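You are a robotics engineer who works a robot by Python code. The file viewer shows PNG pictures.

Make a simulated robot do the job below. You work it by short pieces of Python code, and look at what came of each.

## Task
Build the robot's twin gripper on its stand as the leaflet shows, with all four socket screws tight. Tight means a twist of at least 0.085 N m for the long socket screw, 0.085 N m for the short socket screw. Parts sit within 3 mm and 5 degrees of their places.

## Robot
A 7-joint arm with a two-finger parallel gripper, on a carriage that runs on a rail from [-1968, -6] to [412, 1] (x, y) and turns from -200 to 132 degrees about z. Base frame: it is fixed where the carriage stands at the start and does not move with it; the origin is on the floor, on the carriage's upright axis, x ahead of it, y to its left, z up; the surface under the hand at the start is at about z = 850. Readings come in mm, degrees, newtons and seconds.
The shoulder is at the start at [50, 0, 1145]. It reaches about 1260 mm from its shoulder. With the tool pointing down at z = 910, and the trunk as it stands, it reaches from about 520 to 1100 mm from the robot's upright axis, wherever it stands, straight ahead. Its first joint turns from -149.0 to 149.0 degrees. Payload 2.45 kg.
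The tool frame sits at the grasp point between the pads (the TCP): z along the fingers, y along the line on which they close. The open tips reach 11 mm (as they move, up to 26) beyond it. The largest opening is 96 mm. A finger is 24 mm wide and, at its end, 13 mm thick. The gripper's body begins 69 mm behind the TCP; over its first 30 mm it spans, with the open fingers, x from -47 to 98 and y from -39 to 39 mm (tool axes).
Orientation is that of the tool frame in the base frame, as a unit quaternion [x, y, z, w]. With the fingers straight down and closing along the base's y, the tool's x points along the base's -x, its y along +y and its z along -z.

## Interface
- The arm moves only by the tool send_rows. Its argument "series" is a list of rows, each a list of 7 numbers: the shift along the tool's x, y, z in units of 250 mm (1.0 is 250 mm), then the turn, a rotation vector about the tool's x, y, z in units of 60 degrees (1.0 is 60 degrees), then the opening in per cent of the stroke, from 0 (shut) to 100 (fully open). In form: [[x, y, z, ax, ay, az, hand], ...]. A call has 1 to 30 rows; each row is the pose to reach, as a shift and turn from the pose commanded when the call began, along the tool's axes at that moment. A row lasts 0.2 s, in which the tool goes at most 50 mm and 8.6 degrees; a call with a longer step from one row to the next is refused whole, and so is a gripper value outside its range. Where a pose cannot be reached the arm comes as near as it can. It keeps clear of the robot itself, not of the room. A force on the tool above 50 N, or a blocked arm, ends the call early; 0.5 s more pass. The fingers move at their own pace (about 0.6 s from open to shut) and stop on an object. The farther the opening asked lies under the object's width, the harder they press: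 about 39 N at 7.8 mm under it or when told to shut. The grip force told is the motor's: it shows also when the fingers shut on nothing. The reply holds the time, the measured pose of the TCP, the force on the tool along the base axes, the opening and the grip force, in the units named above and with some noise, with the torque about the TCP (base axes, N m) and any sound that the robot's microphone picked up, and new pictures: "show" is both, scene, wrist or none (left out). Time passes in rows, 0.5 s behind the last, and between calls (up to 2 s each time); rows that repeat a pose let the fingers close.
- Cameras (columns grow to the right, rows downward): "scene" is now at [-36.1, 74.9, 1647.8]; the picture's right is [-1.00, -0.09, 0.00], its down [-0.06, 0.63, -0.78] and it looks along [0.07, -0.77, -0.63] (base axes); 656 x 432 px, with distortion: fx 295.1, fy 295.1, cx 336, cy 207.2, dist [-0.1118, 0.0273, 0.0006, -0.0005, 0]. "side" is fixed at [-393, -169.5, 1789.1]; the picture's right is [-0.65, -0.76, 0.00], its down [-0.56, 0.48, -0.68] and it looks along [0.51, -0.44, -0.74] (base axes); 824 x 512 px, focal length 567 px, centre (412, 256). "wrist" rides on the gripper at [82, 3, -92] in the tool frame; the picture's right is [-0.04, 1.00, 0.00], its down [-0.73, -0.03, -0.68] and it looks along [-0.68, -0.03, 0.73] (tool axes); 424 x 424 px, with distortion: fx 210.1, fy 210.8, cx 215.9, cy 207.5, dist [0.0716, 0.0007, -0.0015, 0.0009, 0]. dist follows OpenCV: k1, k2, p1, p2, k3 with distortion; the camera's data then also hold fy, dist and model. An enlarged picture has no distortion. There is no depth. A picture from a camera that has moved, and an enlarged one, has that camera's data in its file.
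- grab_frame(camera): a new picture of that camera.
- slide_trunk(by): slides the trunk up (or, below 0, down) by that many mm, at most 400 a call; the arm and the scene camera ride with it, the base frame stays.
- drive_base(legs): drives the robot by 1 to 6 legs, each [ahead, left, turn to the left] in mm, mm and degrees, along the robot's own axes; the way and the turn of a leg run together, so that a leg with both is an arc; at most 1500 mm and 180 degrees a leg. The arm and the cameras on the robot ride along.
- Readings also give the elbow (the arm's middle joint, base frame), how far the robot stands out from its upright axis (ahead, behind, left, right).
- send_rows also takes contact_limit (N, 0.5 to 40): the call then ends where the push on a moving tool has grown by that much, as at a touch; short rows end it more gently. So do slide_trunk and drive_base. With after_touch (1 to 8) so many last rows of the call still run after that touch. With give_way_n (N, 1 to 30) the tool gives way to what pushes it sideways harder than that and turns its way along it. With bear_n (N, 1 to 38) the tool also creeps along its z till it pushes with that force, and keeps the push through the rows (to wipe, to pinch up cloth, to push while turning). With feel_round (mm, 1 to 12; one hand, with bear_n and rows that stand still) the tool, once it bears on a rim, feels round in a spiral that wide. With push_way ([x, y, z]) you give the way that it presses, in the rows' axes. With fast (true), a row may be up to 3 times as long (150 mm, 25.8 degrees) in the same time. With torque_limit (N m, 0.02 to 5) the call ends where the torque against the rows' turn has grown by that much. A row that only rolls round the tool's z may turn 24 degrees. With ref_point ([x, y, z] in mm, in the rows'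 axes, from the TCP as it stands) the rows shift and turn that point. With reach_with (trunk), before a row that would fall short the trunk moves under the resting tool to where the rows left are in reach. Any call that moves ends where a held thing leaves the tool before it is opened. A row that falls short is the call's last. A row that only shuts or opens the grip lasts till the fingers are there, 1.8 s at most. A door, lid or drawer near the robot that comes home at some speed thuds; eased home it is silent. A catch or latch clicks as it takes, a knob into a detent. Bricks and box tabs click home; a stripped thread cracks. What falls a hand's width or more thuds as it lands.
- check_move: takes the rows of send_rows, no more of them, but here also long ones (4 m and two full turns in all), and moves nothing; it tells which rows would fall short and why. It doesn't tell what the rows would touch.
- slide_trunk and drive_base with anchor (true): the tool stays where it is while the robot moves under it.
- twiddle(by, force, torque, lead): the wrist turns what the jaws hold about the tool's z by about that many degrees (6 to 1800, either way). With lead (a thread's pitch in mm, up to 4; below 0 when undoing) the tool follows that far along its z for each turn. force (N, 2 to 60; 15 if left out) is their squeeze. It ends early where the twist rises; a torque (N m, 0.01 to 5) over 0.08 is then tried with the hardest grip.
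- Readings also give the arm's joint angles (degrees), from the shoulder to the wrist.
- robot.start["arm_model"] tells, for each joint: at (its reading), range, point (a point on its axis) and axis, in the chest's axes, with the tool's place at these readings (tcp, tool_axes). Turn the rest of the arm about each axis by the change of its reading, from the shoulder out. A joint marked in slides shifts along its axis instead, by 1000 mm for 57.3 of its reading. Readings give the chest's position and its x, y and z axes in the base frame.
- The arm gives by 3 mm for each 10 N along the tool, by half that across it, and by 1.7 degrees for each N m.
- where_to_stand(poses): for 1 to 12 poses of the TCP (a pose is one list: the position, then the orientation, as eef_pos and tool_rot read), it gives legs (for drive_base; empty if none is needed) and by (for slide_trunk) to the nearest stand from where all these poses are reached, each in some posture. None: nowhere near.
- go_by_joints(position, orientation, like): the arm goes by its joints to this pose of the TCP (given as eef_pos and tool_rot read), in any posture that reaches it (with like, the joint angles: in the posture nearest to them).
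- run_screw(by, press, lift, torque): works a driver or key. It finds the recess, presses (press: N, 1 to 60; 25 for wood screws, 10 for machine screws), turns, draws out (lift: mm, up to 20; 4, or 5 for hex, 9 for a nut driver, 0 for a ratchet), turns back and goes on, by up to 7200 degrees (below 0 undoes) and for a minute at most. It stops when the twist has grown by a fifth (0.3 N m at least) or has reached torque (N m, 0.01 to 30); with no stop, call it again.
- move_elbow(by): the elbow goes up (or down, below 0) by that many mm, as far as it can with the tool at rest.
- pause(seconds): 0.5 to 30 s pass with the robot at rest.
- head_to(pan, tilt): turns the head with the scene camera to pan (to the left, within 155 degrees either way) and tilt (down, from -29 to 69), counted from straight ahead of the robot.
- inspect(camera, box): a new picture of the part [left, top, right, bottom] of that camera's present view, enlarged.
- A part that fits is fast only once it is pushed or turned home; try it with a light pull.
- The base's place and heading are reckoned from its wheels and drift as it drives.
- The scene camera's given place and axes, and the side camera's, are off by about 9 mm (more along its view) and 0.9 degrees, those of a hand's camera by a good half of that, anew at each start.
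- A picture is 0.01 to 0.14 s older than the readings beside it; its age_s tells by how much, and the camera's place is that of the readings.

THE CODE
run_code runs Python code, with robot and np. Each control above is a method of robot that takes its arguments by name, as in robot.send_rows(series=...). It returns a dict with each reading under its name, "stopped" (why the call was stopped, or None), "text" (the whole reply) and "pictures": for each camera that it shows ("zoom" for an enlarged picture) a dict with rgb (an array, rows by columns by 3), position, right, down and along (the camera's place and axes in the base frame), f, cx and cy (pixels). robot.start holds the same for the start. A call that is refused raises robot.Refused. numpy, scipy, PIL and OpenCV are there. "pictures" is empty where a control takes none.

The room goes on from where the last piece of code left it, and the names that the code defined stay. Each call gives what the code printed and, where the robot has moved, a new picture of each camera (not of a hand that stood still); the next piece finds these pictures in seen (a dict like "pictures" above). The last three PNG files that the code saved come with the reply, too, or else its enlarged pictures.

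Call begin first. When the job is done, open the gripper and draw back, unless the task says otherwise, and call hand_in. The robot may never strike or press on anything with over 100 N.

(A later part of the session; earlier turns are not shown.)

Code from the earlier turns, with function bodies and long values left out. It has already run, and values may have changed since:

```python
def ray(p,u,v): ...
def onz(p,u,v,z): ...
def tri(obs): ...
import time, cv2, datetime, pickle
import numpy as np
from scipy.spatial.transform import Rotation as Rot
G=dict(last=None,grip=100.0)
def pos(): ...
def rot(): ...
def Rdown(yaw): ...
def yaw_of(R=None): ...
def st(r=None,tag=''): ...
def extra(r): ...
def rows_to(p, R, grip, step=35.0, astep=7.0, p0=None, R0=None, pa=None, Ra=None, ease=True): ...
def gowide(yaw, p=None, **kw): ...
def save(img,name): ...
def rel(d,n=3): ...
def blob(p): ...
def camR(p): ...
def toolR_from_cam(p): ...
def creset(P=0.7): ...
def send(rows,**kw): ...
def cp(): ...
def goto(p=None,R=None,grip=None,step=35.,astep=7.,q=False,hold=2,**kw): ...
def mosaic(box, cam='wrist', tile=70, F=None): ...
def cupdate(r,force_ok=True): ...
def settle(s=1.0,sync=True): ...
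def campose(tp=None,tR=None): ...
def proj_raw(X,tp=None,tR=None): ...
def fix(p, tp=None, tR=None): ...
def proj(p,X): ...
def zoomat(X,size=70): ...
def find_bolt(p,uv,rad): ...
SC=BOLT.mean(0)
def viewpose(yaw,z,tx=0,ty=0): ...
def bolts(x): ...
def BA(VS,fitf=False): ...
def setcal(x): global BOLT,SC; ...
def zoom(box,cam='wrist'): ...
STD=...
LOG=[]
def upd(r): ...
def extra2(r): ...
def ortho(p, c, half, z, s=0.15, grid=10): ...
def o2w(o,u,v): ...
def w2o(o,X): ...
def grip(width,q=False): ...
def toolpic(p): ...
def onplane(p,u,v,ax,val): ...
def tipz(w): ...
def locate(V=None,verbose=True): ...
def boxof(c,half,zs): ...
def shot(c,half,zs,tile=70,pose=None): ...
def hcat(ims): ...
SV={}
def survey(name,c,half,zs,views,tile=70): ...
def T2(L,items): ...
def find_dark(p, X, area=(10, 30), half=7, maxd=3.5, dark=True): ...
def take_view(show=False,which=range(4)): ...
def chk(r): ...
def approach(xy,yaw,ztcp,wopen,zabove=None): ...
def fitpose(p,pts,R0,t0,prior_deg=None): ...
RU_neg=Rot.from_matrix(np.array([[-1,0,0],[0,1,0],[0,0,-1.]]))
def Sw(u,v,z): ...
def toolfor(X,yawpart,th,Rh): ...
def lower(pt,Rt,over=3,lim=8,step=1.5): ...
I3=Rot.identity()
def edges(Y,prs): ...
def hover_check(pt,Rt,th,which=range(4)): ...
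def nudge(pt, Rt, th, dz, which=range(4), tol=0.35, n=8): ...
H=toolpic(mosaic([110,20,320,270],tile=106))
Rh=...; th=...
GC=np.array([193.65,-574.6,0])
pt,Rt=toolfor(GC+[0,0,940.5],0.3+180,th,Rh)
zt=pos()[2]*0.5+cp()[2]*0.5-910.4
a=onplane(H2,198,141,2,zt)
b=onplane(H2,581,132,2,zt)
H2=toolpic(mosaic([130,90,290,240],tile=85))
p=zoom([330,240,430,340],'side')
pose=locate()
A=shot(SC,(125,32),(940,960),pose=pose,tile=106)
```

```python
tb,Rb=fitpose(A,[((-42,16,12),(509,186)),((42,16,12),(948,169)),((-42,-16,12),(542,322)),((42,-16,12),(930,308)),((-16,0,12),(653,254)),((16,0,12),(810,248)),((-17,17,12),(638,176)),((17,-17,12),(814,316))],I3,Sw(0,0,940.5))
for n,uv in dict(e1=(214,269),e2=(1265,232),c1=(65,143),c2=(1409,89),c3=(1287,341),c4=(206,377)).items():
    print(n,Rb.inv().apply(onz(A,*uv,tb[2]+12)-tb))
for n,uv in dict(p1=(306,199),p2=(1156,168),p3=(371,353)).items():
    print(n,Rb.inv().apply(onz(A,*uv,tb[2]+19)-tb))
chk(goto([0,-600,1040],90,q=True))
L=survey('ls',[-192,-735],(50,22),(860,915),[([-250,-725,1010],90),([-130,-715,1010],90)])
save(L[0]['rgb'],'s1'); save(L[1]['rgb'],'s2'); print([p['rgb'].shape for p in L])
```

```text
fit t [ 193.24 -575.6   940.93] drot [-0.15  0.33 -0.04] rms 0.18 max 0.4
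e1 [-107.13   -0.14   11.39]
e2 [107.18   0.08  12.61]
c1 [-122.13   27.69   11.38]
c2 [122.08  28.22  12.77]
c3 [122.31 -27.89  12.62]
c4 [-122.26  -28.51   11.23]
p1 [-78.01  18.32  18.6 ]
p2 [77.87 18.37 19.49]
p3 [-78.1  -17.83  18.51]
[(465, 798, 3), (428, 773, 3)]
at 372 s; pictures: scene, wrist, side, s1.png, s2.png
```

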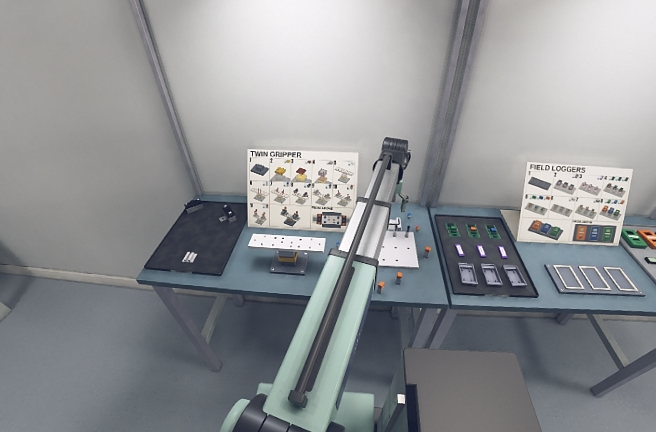

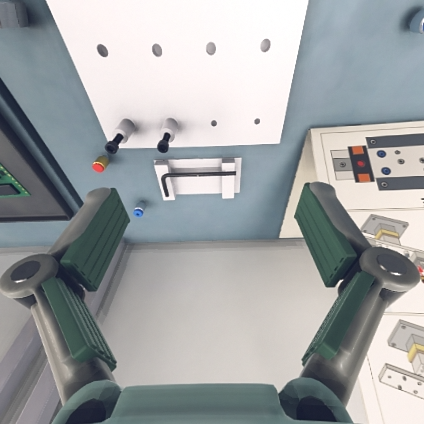

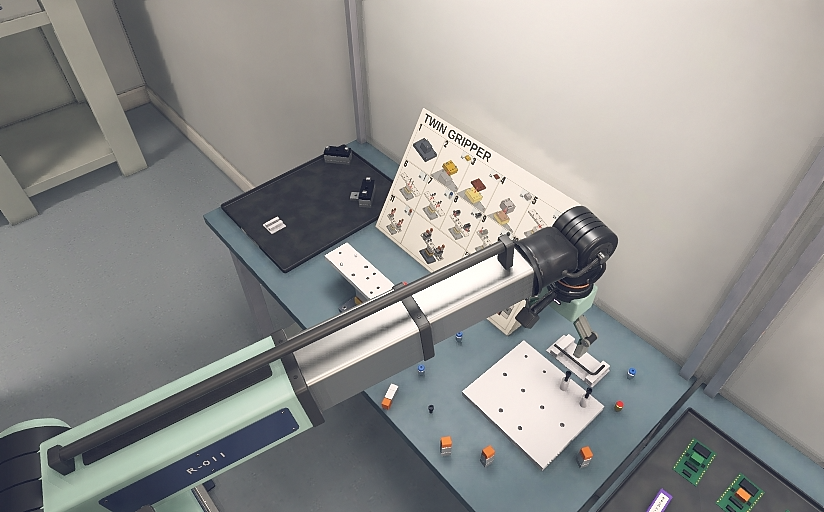

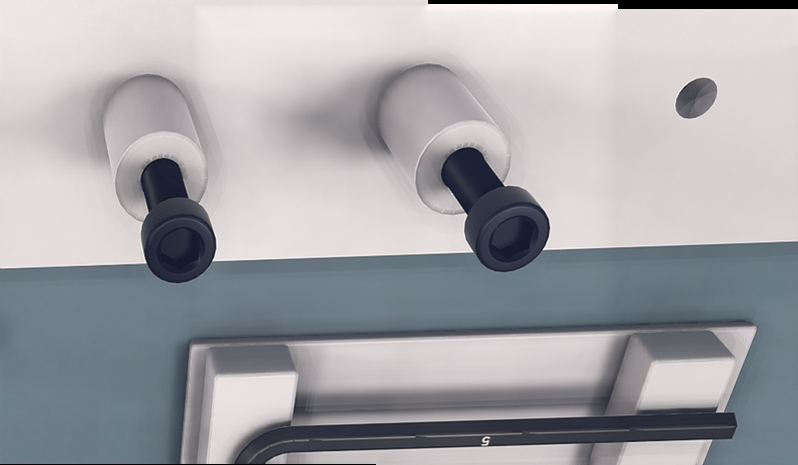

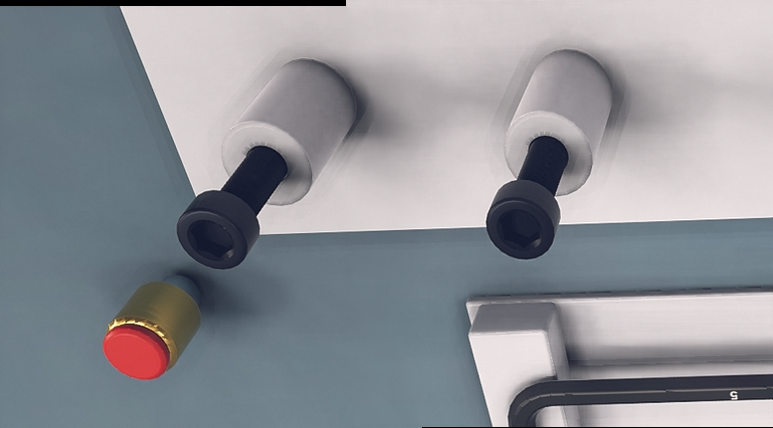

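```python
Ls=T2(SV['ls'],[('a',(180,249),(214,239)),('b',(510,239),(522,229)),('sa',(161,177),(267,164)),('sb',(462,167),(549,153)),('hole',(696,98),None)][:4])
a=SV['ls'][0]
print(onz(a,696,98,859), np.linalg.norm(onz(a,145,249,Ls['a'][2])-onz(a,215,249,Ls['a'][2])))
o=ortho(a,[-192,-735],(45,15),Ls['a'][2],0.08); o2=ortho(SV['ls'][1],[-192,-735],(45,15),Ls['a'][2],0.08)
save(np.clip(np.vstack([o['rgb'],o2['rgb']]).astype(float)**0.7*5.5,0,255),'s0')
```

```text
a [-218.49 -725.28  913.49] err 0.07
b [-173.65 -725.37  913.13] err 0.15
sa [-218.57 -724.95  889.26] err 0.02
sb [-173.65 -724.87  888.85] err 0.14
[-126.5  -726.42  859.  ] 9.557556181711544
at 372 s; pictures: s0.png
```

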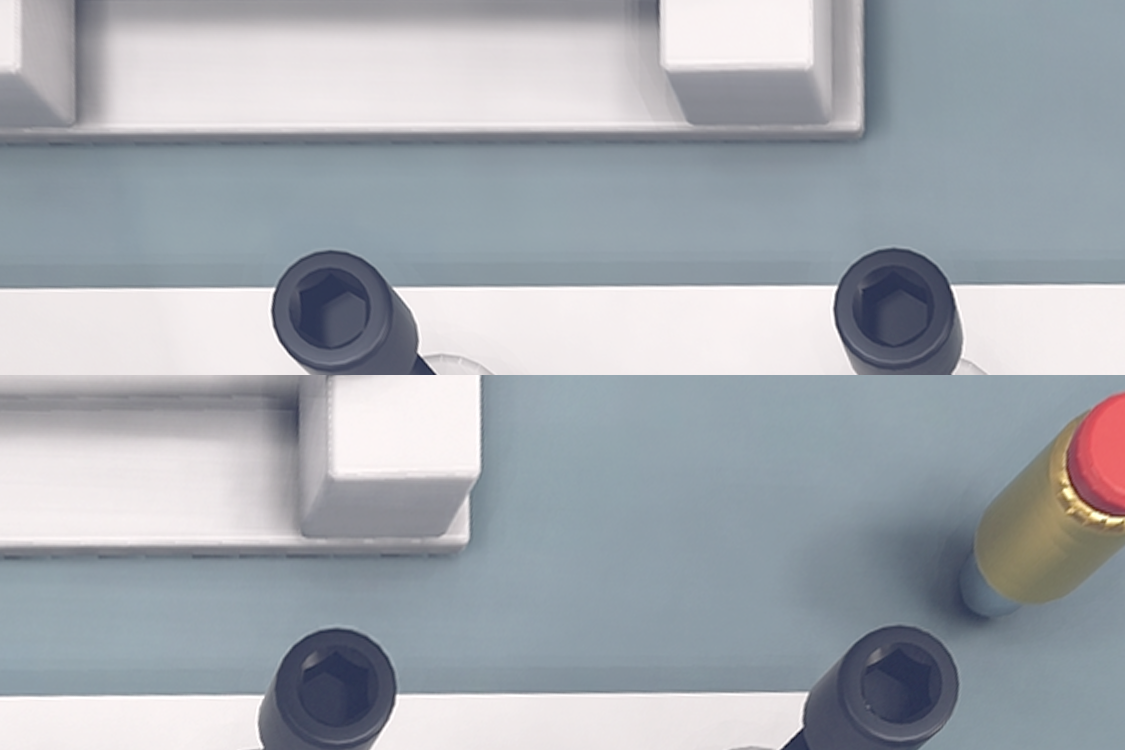

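```python
sb=np.array([-173.65,-725.2,913.3])
chk(goto([sb[0],sb[1],985],90,grip=22/.96))
r=chk(approach(sb,90,sb[2]-5.3+tipz(10),22,zabove=960)); settle(0.5)
H=toolpic(zoom([175,130,245,200])); save(H['rgb'],'h')
```

```text
t 373.0 p [-173.4 -726.9  985.4] yaw 90.08 zax [0.0, 0.0, -1.0] F [0.8, 0.6, -0.3] T [-0.01, 0.01, 0.01] w 21.8 gf 0.1 stop None
 t 376.3 p [-171.1 -726.5  932.8] yaw 90.00 zax [0.0, 0.0, -1.0] F [0.3, 0.2, -0.2] T [0.0, 0.02, -0.01] w 21.8 gf 0.0 stop None
at 377 s; pictures: scene, wrist, side, h.png
```

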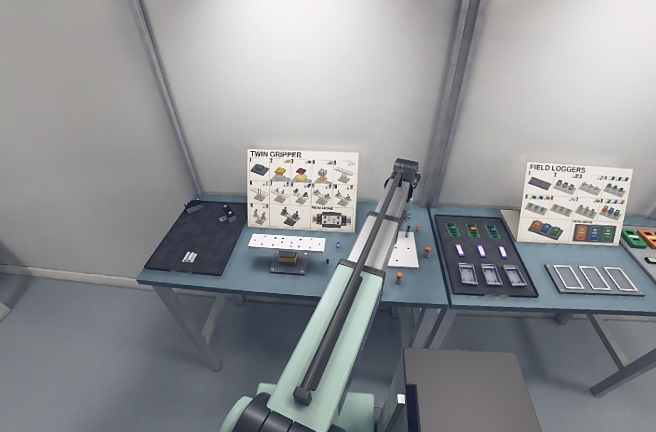

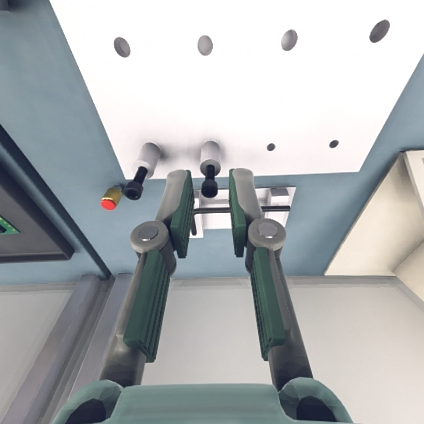

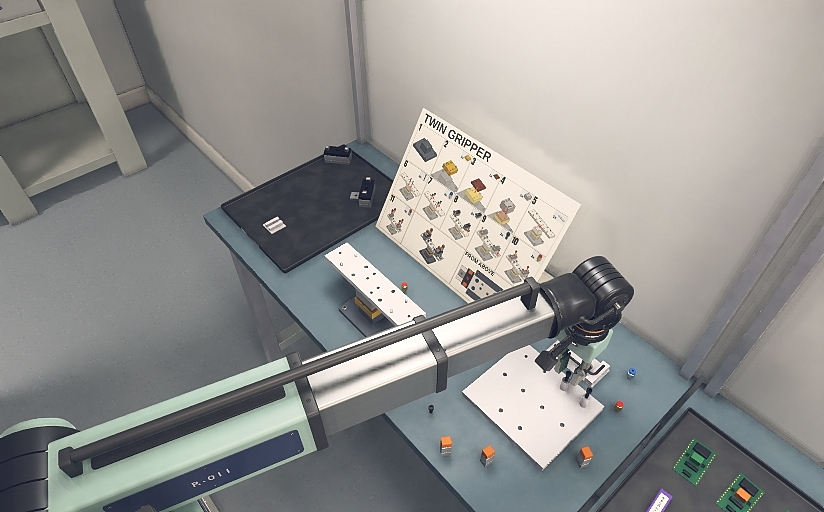

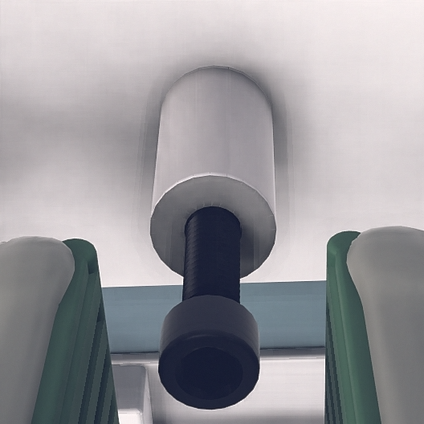

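```python
zt=(pos()[2]+cp()[2])/2-913.3
e=onplane(H,209,369,2,zt); print(e, onplane(H,213,226,2,zt+24.3))
if np.linalg.norm(e[:2])>0.8:
    goto(cp()+rot().apply([e[0],e[1],0])*0.6,step=2); settle(0.5)
    H=toolpic(zoom([175,130,245,200])); save(H['rgb'],'h0')
grip(13); r=grip(0)
H=toolpic(zoom([175,130,245,200])); save(H['rgb'],'h1')
```

```text
[ 0.99 -0.65 19.82] [ 1.62 -0.65 44.12]
 t 377.5 p [-172.1 -727.5  933.4] yaw 90.00 zax [0.0, 0.0, -1.0] F [0.1, -0.6, 0.2] T [0.03, -0.02, -0.01] w 21.8 gf 0.0 stop None
grip t 379.7 p [-172.1 -727.5  933.4] yaw 90.00 zax [0.0, 0.0, -1.0] F [0.2, -1.1, -0.8] T [0.0, 0.0, 0.01] w 12.7 gf 0.1 stop None
grip t 381.2 p [-172.1 -727.5  933.4] yaw 90.00 zax [0.0, 0.0, -1.0] F [0.2, 0.1, 0.3] T [0.0, -0.02, 0.04] w 9.9 gf 39.1 stop None
at 381 s; pictures: scene, wrist, side, h0.png, h1.png
```

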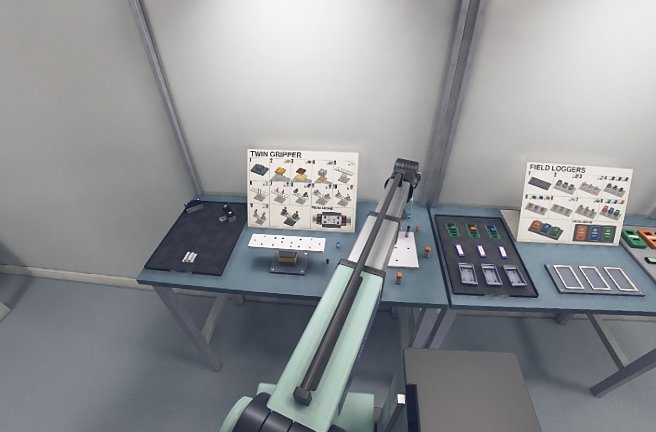

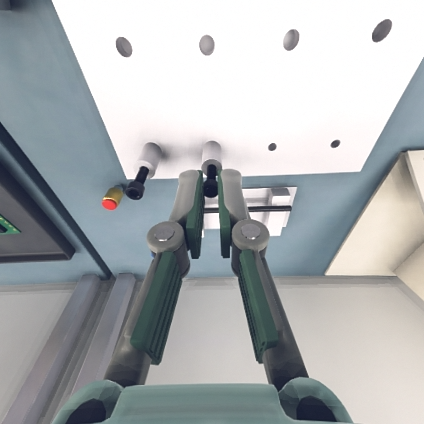

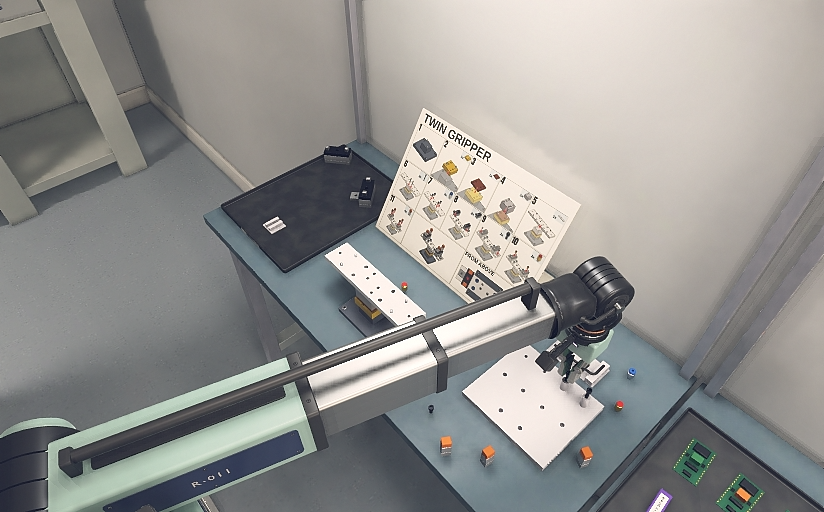

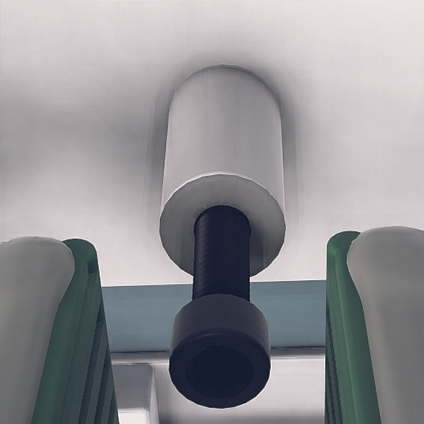

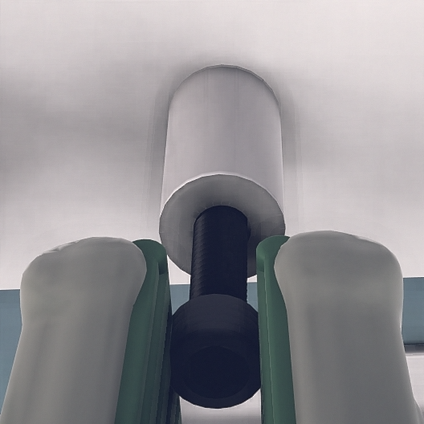

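```python
chk(goto(cp()+[0,0,70],step=5,contact_limit=8)); chk(goto(cp()+[0,25,20],step=15)); settle()
H=toolpic(mosaic([175,100,245,200])); save(H['rgb'],'h')
p=zoom([540,290,620,360],'side'); save(p['rgb'],'s0')
```

```text
t 385.0 p [-174.5 -726.3 1001.8] yaw 90.00 zax [0.0, 0.0, -1.0] F [-0.3, 0.7, -0.6] T [0.01, 0.02, -0.01] w 9.9 gf 38.6 stop None
 t 386.5 p [-173.7 -701.2 1022.6] yaw 90.00 zax [0.0, 0.0, -1.0] F [0.5, -0.3, -0.8] T [0.02, -0.03, 0.02] w 9.9 gf 38.6 stop None
at 388 s; pictures: scene, wrist, side, h.png, s0.png
```

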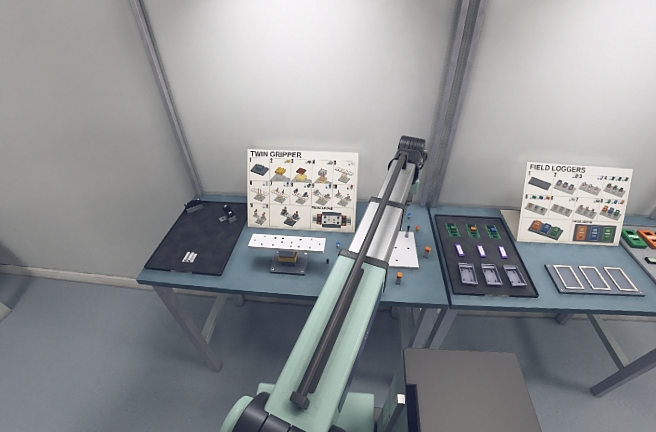

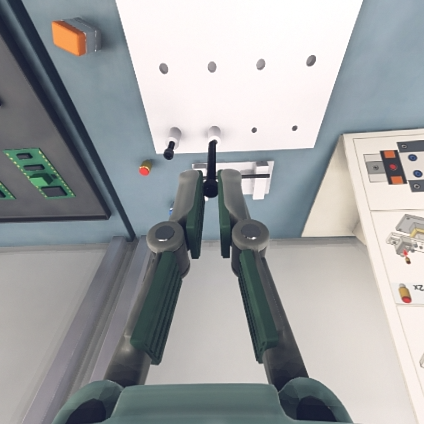

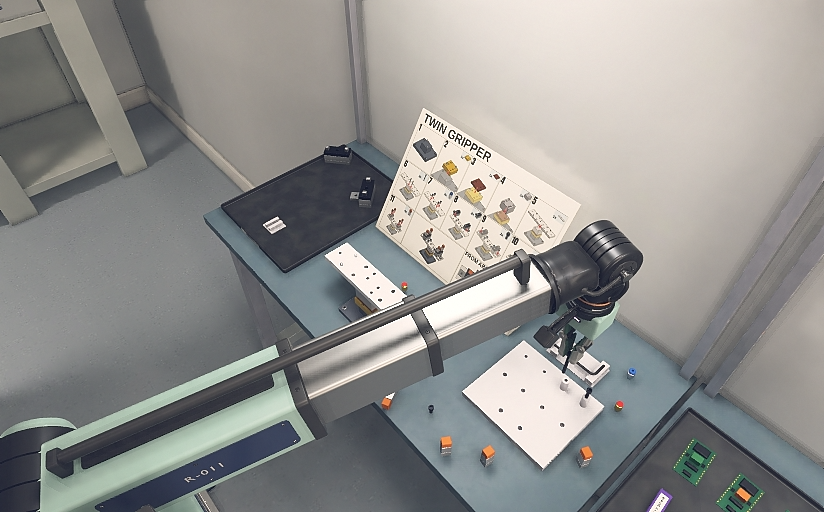

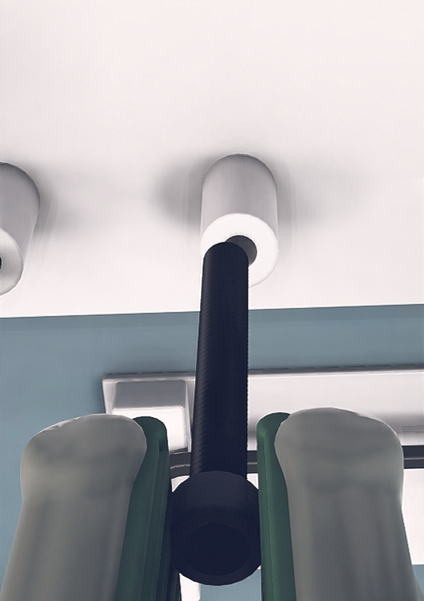

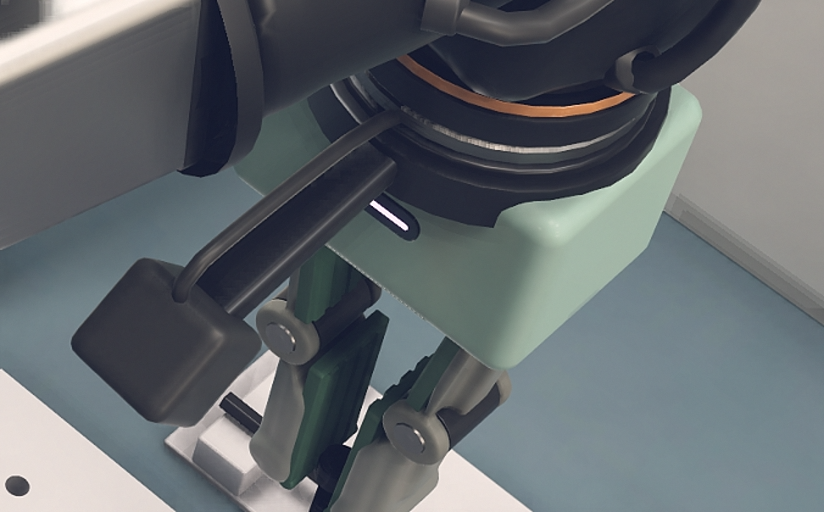

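```python
hc=onplane(H,216,545,2,20.0); print('head',hc,H['f'])
for xx in (2,3,4,5,6): print(xx,onplane(H,226,242,0,xx))
g=cv2.cvtColor(H['rgb'],cv2.COLOR_RGB2GRAY).astype(float)
for v in (275,290,300,330,350,400,440):
    row=g[v,180:270]; m=np.where(row<0.5*(row.min()+min(row[:8].mean(),row[-8:].mean())))[0]; print(v,m.min()+180,m.max()+180,onplane(H,(m.min()+m.max())/2+180,v,0,hc[0]))
```

```text
head [ 0.96 -0.   20.  ] 1276.6999999999998
2 [ 2.    0.38 82.33]
3 [ 3.    0.44 80.23]
4 [ 4.    0.51 78.13]
5 [ 5.    0.57 76.04]
6 [ 6.    0.63 73.94]
275 202 247 [ 0.96  0.22 75.17]
290 201 247 [ 0.96  0.2  71.18]
300 201 247 [ 0.96  0.23 68.59]
330 199 247 [ 0.96  0.19 61.18]
350 197 247 [ 0.96  0.13 56.52]
400 194 246 [ 0.96  0.04 45.72]
440 192 246 [ 0.96  0.04 37.87]
at 388 s; pictures: none, as the robot has not moved
```

```python
BT=952.6
def Bw(u,v,z=BT): return np.array([193.24+u,-575.4+v,z])
chk(goto([0,-620,1070],90,q=True,hold=0)); chk(goto(Bw(0,0,BT+80+20),90)); settle()
r=goto(Bw(0,0,BT+80-5),90,step=1.2,contact_limit=2.5); r=settle(0.6,sync=False); print(r['mean force'])
pl,Rl=locate(take_view(False,[0,1]))
H=toolpic(mosaic([175,100,245,200])); save(H['rgb'],'h')
```

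```text
t 391.8 p [ 190.5 -574.6 1053.3] yaw 90.00 zax [0.001, -0.001, -1.0] F [-1.0, -0.3, -0.3] T [0.01, 0.0, 0.04] w 9.9 gf 38.7 stop None
   >> stopped in row 20: the force on the tool changed by as much as was asked; the commanded pose now lies on the row's line, as far along as the tool got
STOP t 397.2 p [ 192.6 -575.5 1034.2] yaw 90.00 zax [0.001, -0.001, -1.0] F [1.2, -0.4, -0.4] T [0.0, 0.02, 0.03] w 9.9 gf 39.0 stop stopped in row 20: the force on the tool changed by as much as was asked; the commanded pose now lies on the row's line, as far along as the tool got
[-0.22, -0.18, -0.02]
locate n 2 cost 3.6 p [ 192.32 -574.86 1033.56] p-cmd [-0.28  0.64 -0.64] p-meas [-0.28  0.64 -0.64] dR [0.11 0.05 0.01]
at 398 s; pictures: scene, wrist, side, h.png
```

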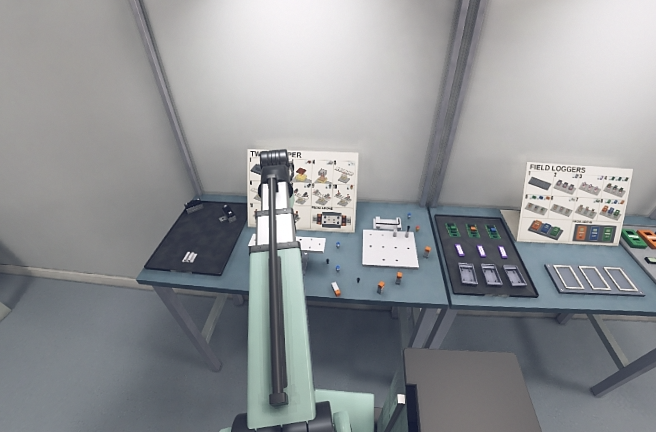

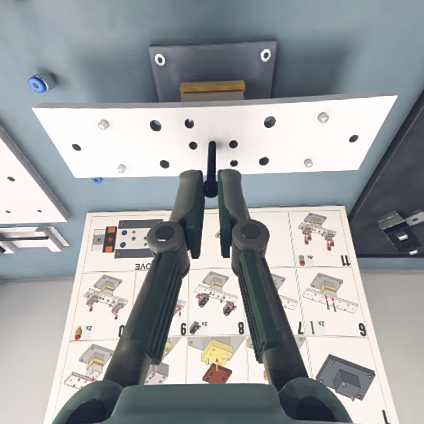

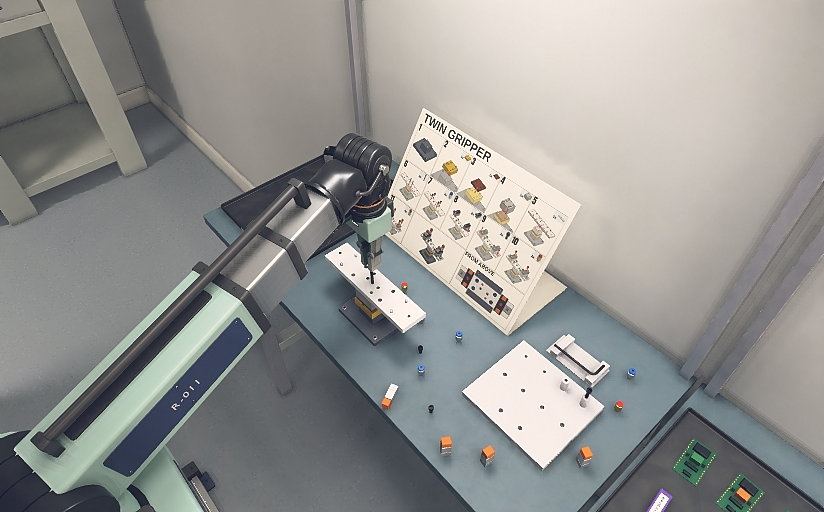

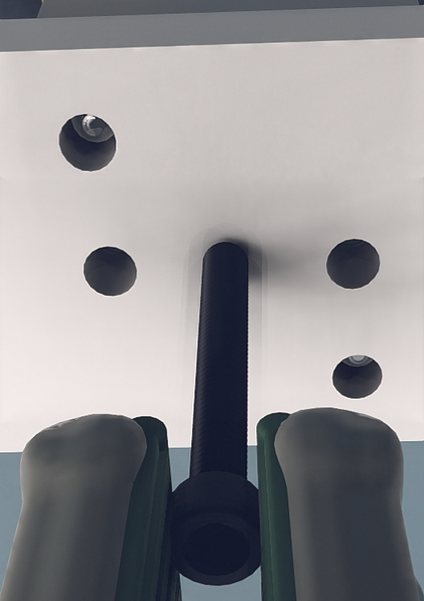

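```python
zt=pl[2]-BT
h1=onplane(H,110,271,2,zt);h2=onplane(H,353,264,2,zt); print(zt,h1,h2,onplane(H,226,242,2,zt-0.5))
print('world',pl+Rl.apply(h1),pl+Rl.apply(h2))
BH={'s1':(-16,0),'s2':(16,0),'f1':(-42,16),'f2':(42,16),'f3':(-42,-16),'f4':(42,-16),'e1':(-107,0),'e2':(107,0),'h1':(-17,17),'h2':(17,-17)}
BAR=dict(c=np.array([193.24,-575.4,BT]),a=0.0)
def Bw(u,v,z=None):
    X=BAR['c']+Rot.from_euler('z',BAR['a'],degrees=True).apply([u,v,0])
    if z is not None: X[2]=z
    return X
def see_holes(names,pose=None):
    out={}
    for n in names:
        X=Bw(*BH[n]); p=zoomat(X)
        if p is None: continue
        q=fix(p,*(pose or (None,None))); f=find_dark(q,X,(22,72),half=8,maxd=3)
        if f is not None: out[n]=(f[0],f[1],q)
    return out
o=see_holes(['s1','s2','f1','f2','f3','f4','e1','e2'],(pl,Rl))
for n,(X,a,q) in o.items(): print(n,X-Bw(*BH[n]),'dia %.2f'%(2*np.sqrt(a/np.pi)))
```

```text
80.96025059659598 [ -0.92 -15.09  80.96] [-0.93 17.04 80.96] [ 2.89  0.44 80.46]
world [ 177.27 -575.75  952.59] [ 209.39 -575.76  952.61]
s1 [-0.01 -0.34  0.  ] dia 6.93
s2 [ 0.09 -0.32  0.  ] dia 6.92
f1 [-0.13 -0.34  0.  ] dia 8.55
f2 [ 0.16 -0.23  0.  ] dia 8.50
f3 [-0.1  -0.46  0.  ] dia 8.49
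f4 [ 0.21 -0.36  0.  ] dia 8.51
e1 [-0.33 -0.49  0.  ] dia 6.31
e2 [ 0.36 -0.18  0.  ] dia 6.33
at 398 s; pictures: 739_zoom.png, 740_zoom.png, 741_zoom.png
```

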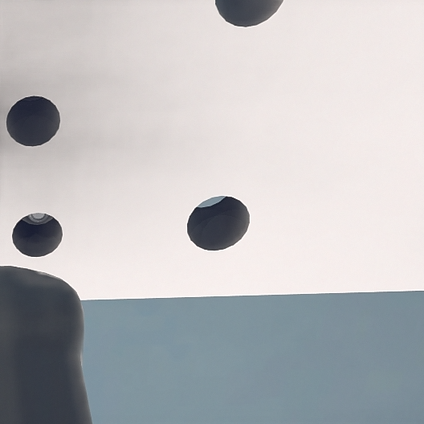

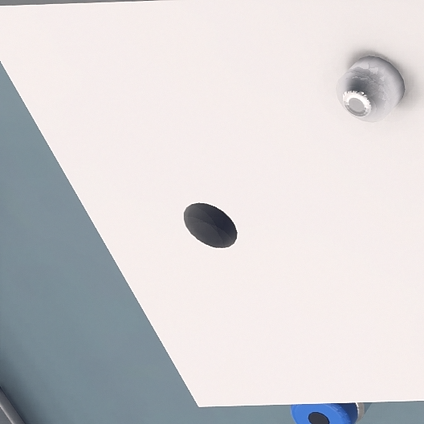

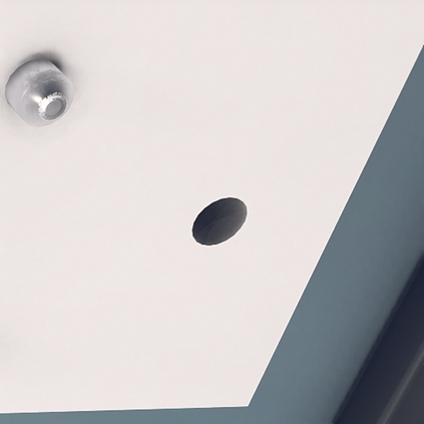

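```python
BAR=dict(c=np.array([193.28,-575.6,952.9]),a=0.08)
def peck(X,R,tip,depth=6,lim=2.5,n=6,up=3.0,marks=None,step=1.2):
    # put tool-frame point tip into the hole at X; retry on rim contact
    R=R if isinstance(R,Rot) else Rdown(R)
    base=np.array(X)-R.apply(tip); bias=np.zeros(3); errs=[]
    for k in range(n):
        chk(goto(base+[0,0,up]-bias,R,step=3,q=True)); settle(0.5)
        if marks:
            o=see_holes(marks); 
            if o:
                d=np.mean([v[0]-Bw(*BH[n_]) for n_,v in o.items()],0)  # seen minus known, so true = assumed - d
                q=list(o.values())[0][2]; true=q['tpe']-d; e=true-cp(); e[2]=0; errs.append(e)
                bias=np.sum(errs,0)/(len(errs)+1.0); print('  hover true-cmd',e[:2],'bias',bias[:2])
        r=goto(base-[0,0,depth]-bias,R,step=step,contact_limit=lim,q=True)
        dz=pos()[2]-base[2]; print(' peck',k,'dz %.1f'%dz,'xy',pos()[:2]-base[:2],'F',r['wrist_force'])
        if dz<-min(2.5,depth-1.5): return True
        goto(cp()+[0,0,up],R,step=2,q=True)
    return False
def upd(r):
    if 'eef_pos' in r:
        G['last']=r; LOG.append({k:v for k,v in r.items() if k!='pictures'})
        L=[l for l in r['text'].split('\n') if not l.startswith(STD)]
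        if L: print('   >>',' | '.join(L).replace('the force on the tool changed by as much as was asked; the commanded pose now lies on the row\'s line, as far along as the tool got','contact'))
    return r
def st(r=None,tag=''):
    r=r or G['last']; M=Rot.from_quat(r['tool_rot']).as_matrix()
    print(tag,'t',r['time'],'p',np.array(r['eef_pos']),'yaw %.2f'%np.degrees(np.arctan2(M[1,0],M[0,0])),'zax',np.round(M[:,2],3).tolist(),'F',r['wrist_force'],'T',r['wrist_torque'],'w',r['grip_width'],'gf',r['grasp_force'])
chk(goto(cp()+[0,0,4],90,step=2,q=True))
tip=np.array([0.1,0.3,80.8])
ok=peck(Bw(16,0),90,tip,depth=8,marks=['s1','f2','f1'])
H=toolpic(mosaic([175,100,245,200])); save(H['rgb'],'h')
```

```text
hover true-cmd [-0.06 -0.02] bias [-0.03 -0.01]
 peck 0 dz -8.7 xy [ 0.12 -0.12] F [0.3, 0.3, 0.1]
at 405 s; pictures: scene, wrist, side, h.png
```

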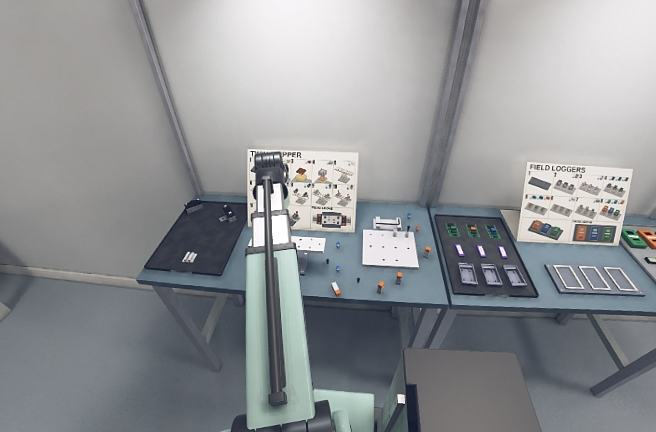

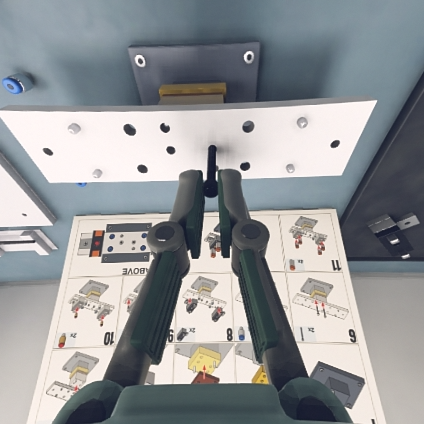

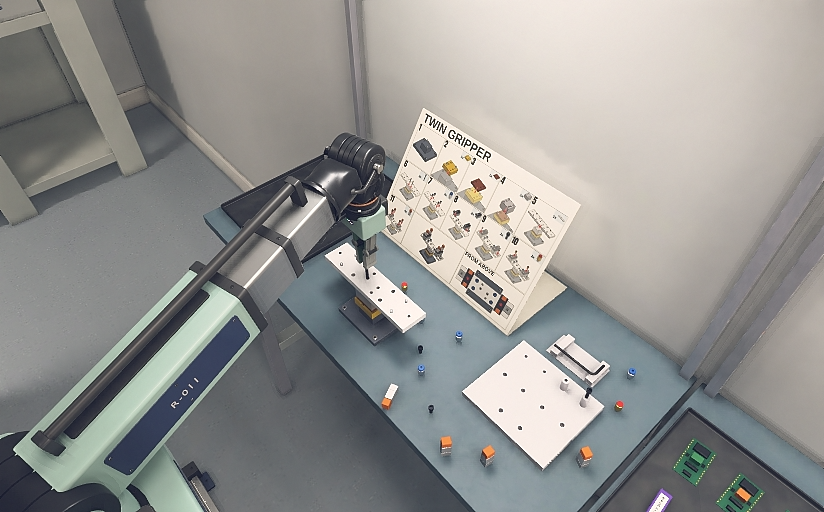

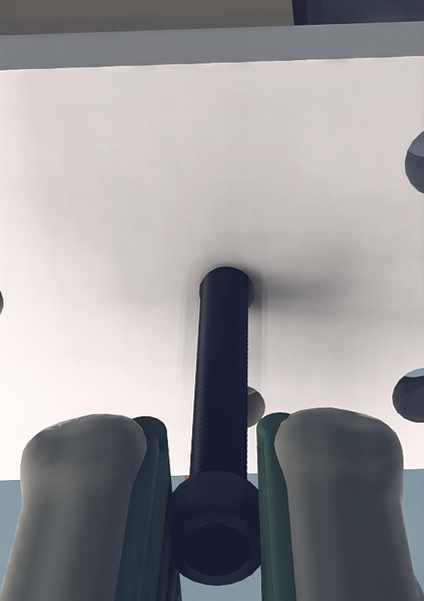

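```python
X=Bw(16,0); base=X-Rdown(90).apply(tip)+[0,0.6,0]
r=goto(base-[0,0,52],90,step=2.5,contact_limit=4); r=settle(0.6,sync=False); print('depth',base[2]-pos()[2],r['mean force'])
H=toolpic(zoom([175,140,245,210])); save(H['rgb'],'h')
```

```text
>> stopped in row 20: contact
STOP t 409.2 p [ 210.  -574.7  985.6] yaw 90.00 zax [0.001, -0.001, -1.0] F [-0.7, 1.0, 0.3] T [0.02, -0.01, 0.0] w 9.9 gf 38.6
depth 48.700000000000045 [0.12, -0.64, 0.21]
at 410 s; pictures: scene, wrist, side, h.png
```

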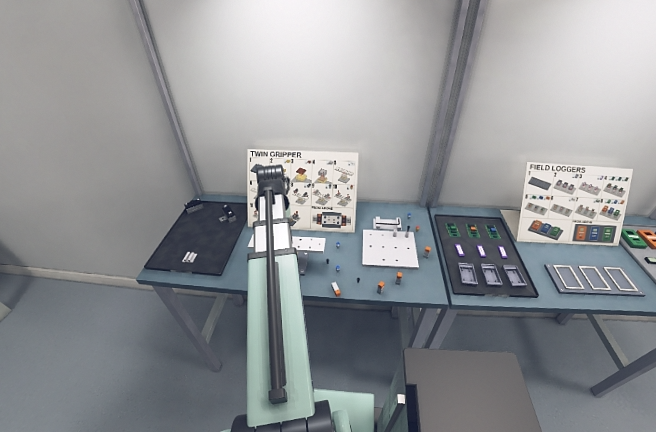

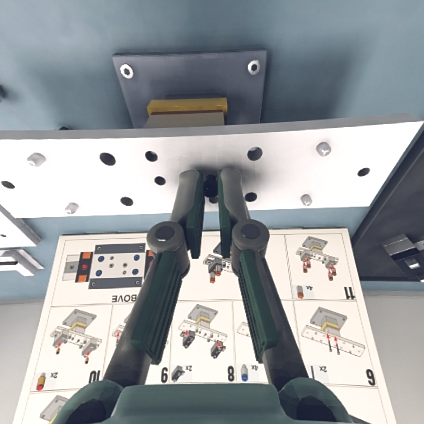

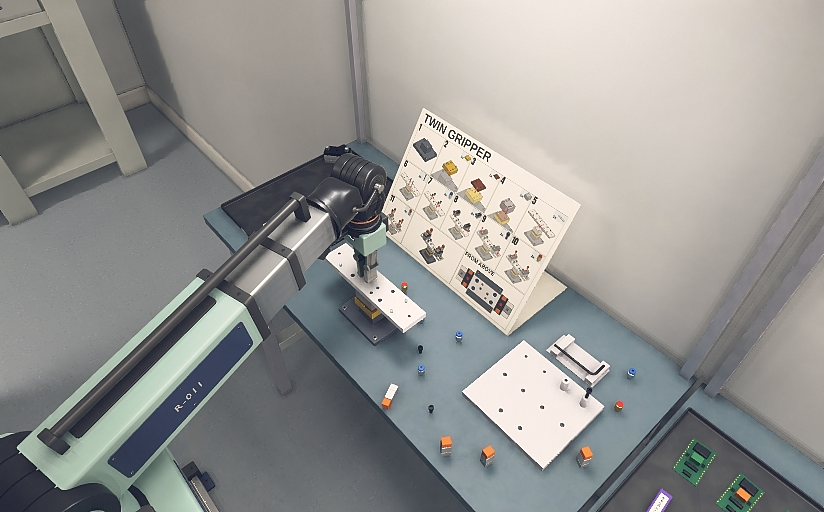

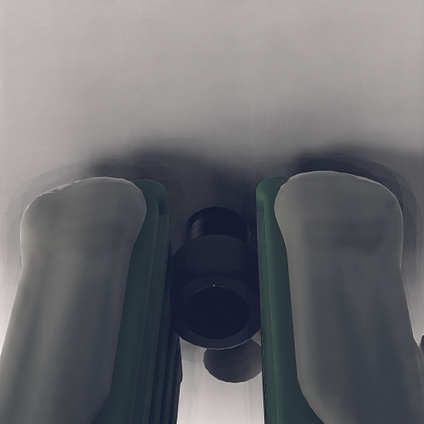

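```python
grip(19)
HT=BT+0.3+55+6-48.7   # head top now
chk(goto([209.3,-575.0,HT-4.5+tipz(10)],90,step=2)); settle(0.5)
H=toolpic(zoom([175,140,245,210])); save(H['rgb'],'h')
pl,Rl=locate(take_view(False,[0,1]))
o=see_holes(['s1','f1','f2','f3','e1','e2'],(pl,Rl))
for n,(X,a,q) in o.items(): print(n,X-Bw(*BH[n]),'dia %.2f'%(2*np.sqrt(a/np.pi)))
```

```text
grip t 411.4 p [ 209.1 -574.8  985.9] yaw 90.00 zax [0.001, -0.001, -1.0] F [-0.4, -0.5, -1.1] T [0.02, -0.01, -0.02] w 19.4 gf 0.1
 t 412.1 p [ 209.1 -574.8  985.9] yaw 90.00 zax [0.001, -0.001, -1.0] F [0.5, -0.3, 0.0] T [-0.03, 0.02, 0.01] w 19.4 gf 0.1
locate n 2 cost 2.8 p [ 208.81 -575.22  985.5 ] p-cmd [-0.49 -0.22 -0.86] p-meas [-0.19 -0.42 -0.4 ] dR [ 0.01 -0.05  0.03]
s1 [-0.21  0.75  0.  ] dia 6.88
f1 [-0.46  0.43  0.  ] dia 8.51
f2 [-0.31  1.52  0.  ] dia 8.54
f3 [-0.08  0.33  0.  ] dia 8.52
e1 [-0.39 -0.5   0.  ] dia 6.29
e2 [0.13 2.34 0.  ] dia 6.35
at 413 s; pictures: scene, wrist, side, h.png
```

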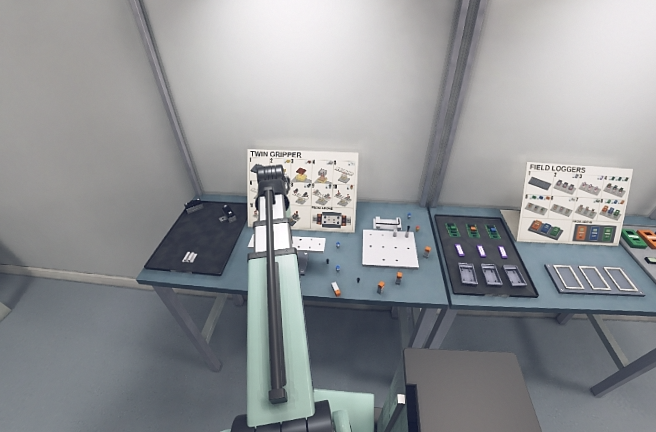

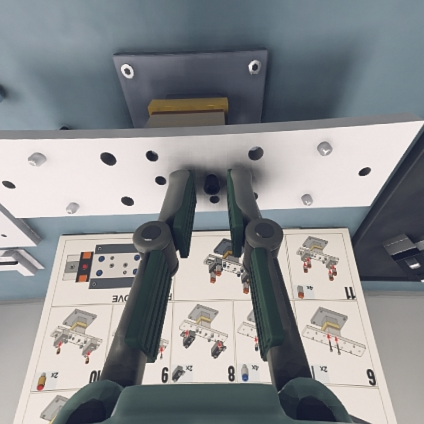

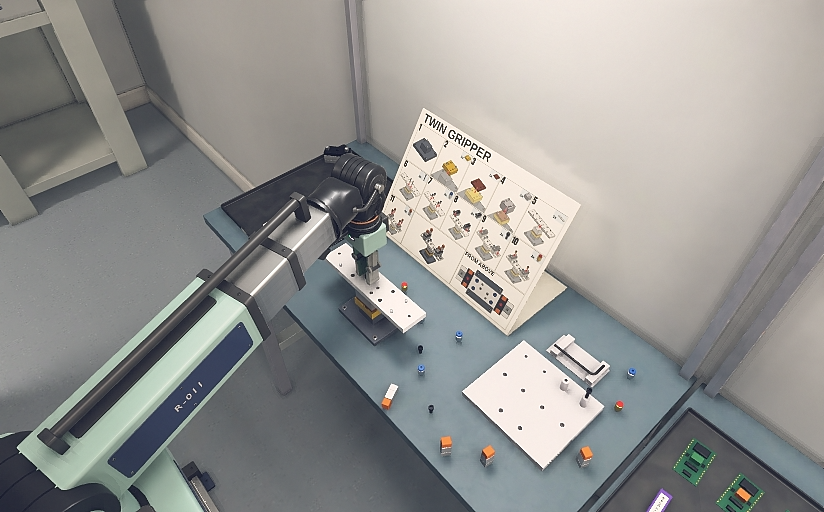

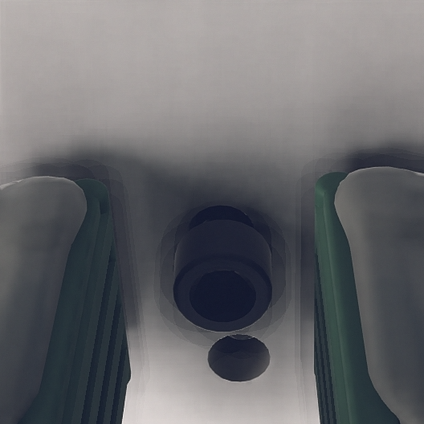

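```python
def fitbar(o):
    A_=np.array([BH[n] for n in o]); B_=np.array([v[0][:2] for v in o.values()])
    a=A_-A_.mean(0); b=B_-B_.mean(0); ang=np.arctan2((a[:,0]*b[:,1]-a[:,1]*b[:,0]).sum(),(a*b).sum())
    Rz=np.array([[np.cos(ang),-np.sin(ang)],[np.sin(ang),np.cos(ang)]]); c=B_.mean(0)-Rz@A_.mean(0)
    sc=np.sqrt((b*b).sum()/(a*a).sum()); print('bar c',c,'ang %.2f scale %.4f'%(np.degrees(ang),sc)); return c,np.degrees(ang)
c,a=fitbar(o); BAR['c'][:2]=c; BAR['a']=a
hx=Rl.inv().apply(Bw(16,0)-pl); print('hole in tool',hx,'head',onplane(H,222,291,0,hx[0]))
hz=pl[2]-onplane(H,222,291,0,hx[0])[2]; print('head top',hz)
```

```text
bar c [ 193.09 -574.66] ang 0.84 scale 1.0025
hole in tool [ 0.79  0.25 32.6 ] head [ 0.79  0.56 22.91]
head top 962.5877763990695
at 413 s; pictures: none, as the robot has not moved
```

```python
chk(goto([209.3,-574.4,hz-4.5+tipz(10)],90,step=2)); settle(0.5)
def tw(**kw):
    r=upd(robot.twiddle(**kw)); creset(); G['grip']=r['grip_width']/0.96; st(r,'twiddle'); print('   j',r['joint angles']); return r
r=tw(by=540,force=15,lead=1.0)
H=toolpic(zoom([175,140,245,210])); save(H['rgb'],'h')
```

```text
t 414.1 p [ 209.  -574.4  982.5] yaw 90.00 zax [0.001, -0.001, -1.0] F [-0.3, -0.2, -0.7] T [0.01, -0.01, -0.02] w 19.4 gf 0.1
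   >> fingers rolled: 540.0 | strokes: 5
twiddle t 449.5 p [ 211.1 -574.1  981.3] yaw 90.32 zax [-0.004, -0.001, -1.0] F [-0.5, 0.5, -0.1] T [0.0, 0.03, 0.02] w 15.9 gf 0.0
   j [74.3, 95.0, 4.0, 4.0, -0.2, -95.0, 15.3]
at 450 s; pictures: scene, wrist, side, h.png
```

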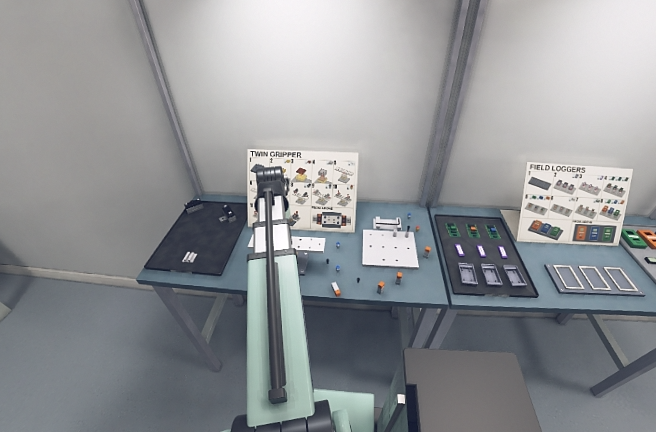

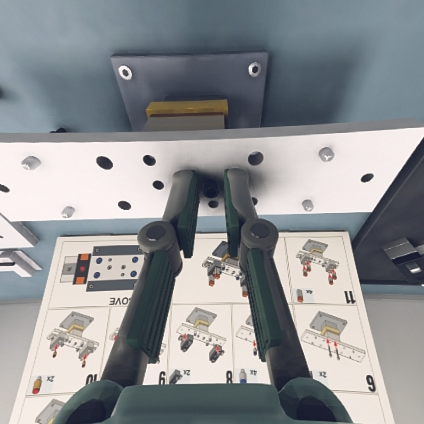

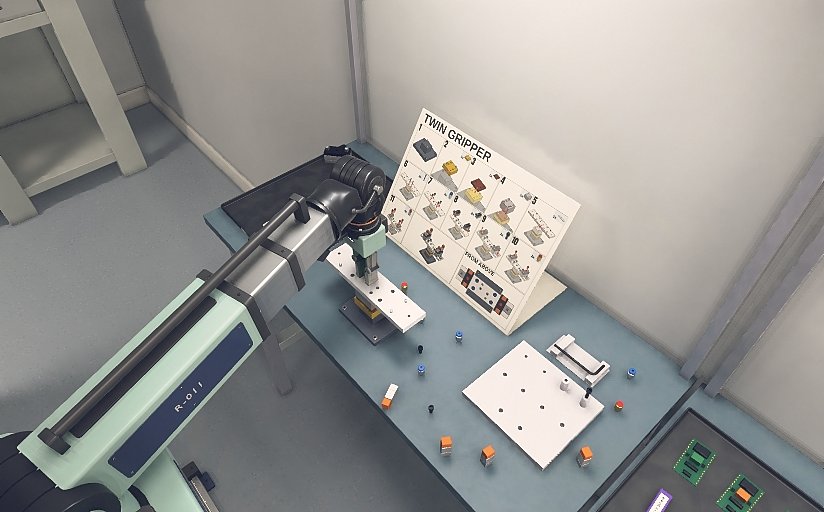

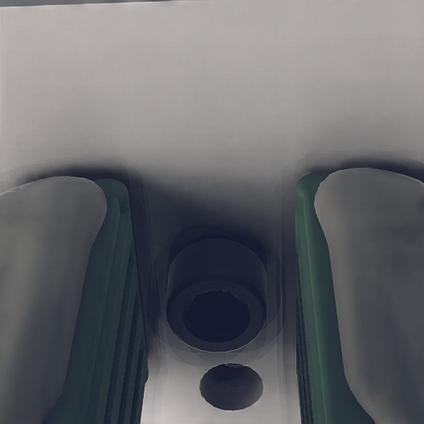

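```python
chk(goto(cp()+[0,0,45],90,step=10)); settle()
def rebar(names=('s1','f1','f2','f3','f4','e1','e2')):
    pose=locate(take_view(False,[0,1])); o=see_holes(names,pose); c,a=fitbar(o); BAR['c'][:2]=c; BAR['a']=a; return pose
pose=rebar()
A=fix(zoomat(Bw(16,0,958)),*pose); save(A['rgb'],'s0')
chk(goto([0,-620,1050],90,q=True,hold=0))
sa=np.array([-218.5,-725.2,913.3])
chk(goto([sa[0],sa[1],985],90,grip=22/.96))
r=chk(approach(sa,90,sa[2]-5.3+tipz(10),22,zabove=960)); settle(0.5)
H=toolpic(zoom([175,130,245,200])); save(H['rgb'],'h')
```

```text
t 451.4 p [ 209.3 -575.2 1024.8] yaw 89.84 zax [-0.006, 0.0, -1.0] F [-0.3, 0.1, 0.0] T [-0.02, 0.0, -0.03] w 15.9 gf 0.1
locate n 2 cost 1.5 p [ 209.81 -575.2  1024.61] p-cmd [-0.38 -0.55 -0.94] p-meas [ 0.51  0.1  -0.09] dR [-0.03 -0.07 -0.02]
bar c [ 193.55 -574.47] ang 0.84 scale 1.0014
 t 457.3 p [-218.3 -725.3  983.3] yaw 90.24 zax [0.007, -0.001, -1.0] F [1.0, 0.5, 0.3] T [-0.01, -0.06, 0.0] w 21.5 gf 0.0
 t 460.6 p [-217.6 -726.   934.9] yaw 90.24 zax [0.004, -0.001, -1.0] F [-0.3, 0.0, 0.4] T [-0.01, 0.01, 0.02] w 21.5 gf 0.1
at 461 s; pictures: scene, wrist, side, s0.png, h.png
```

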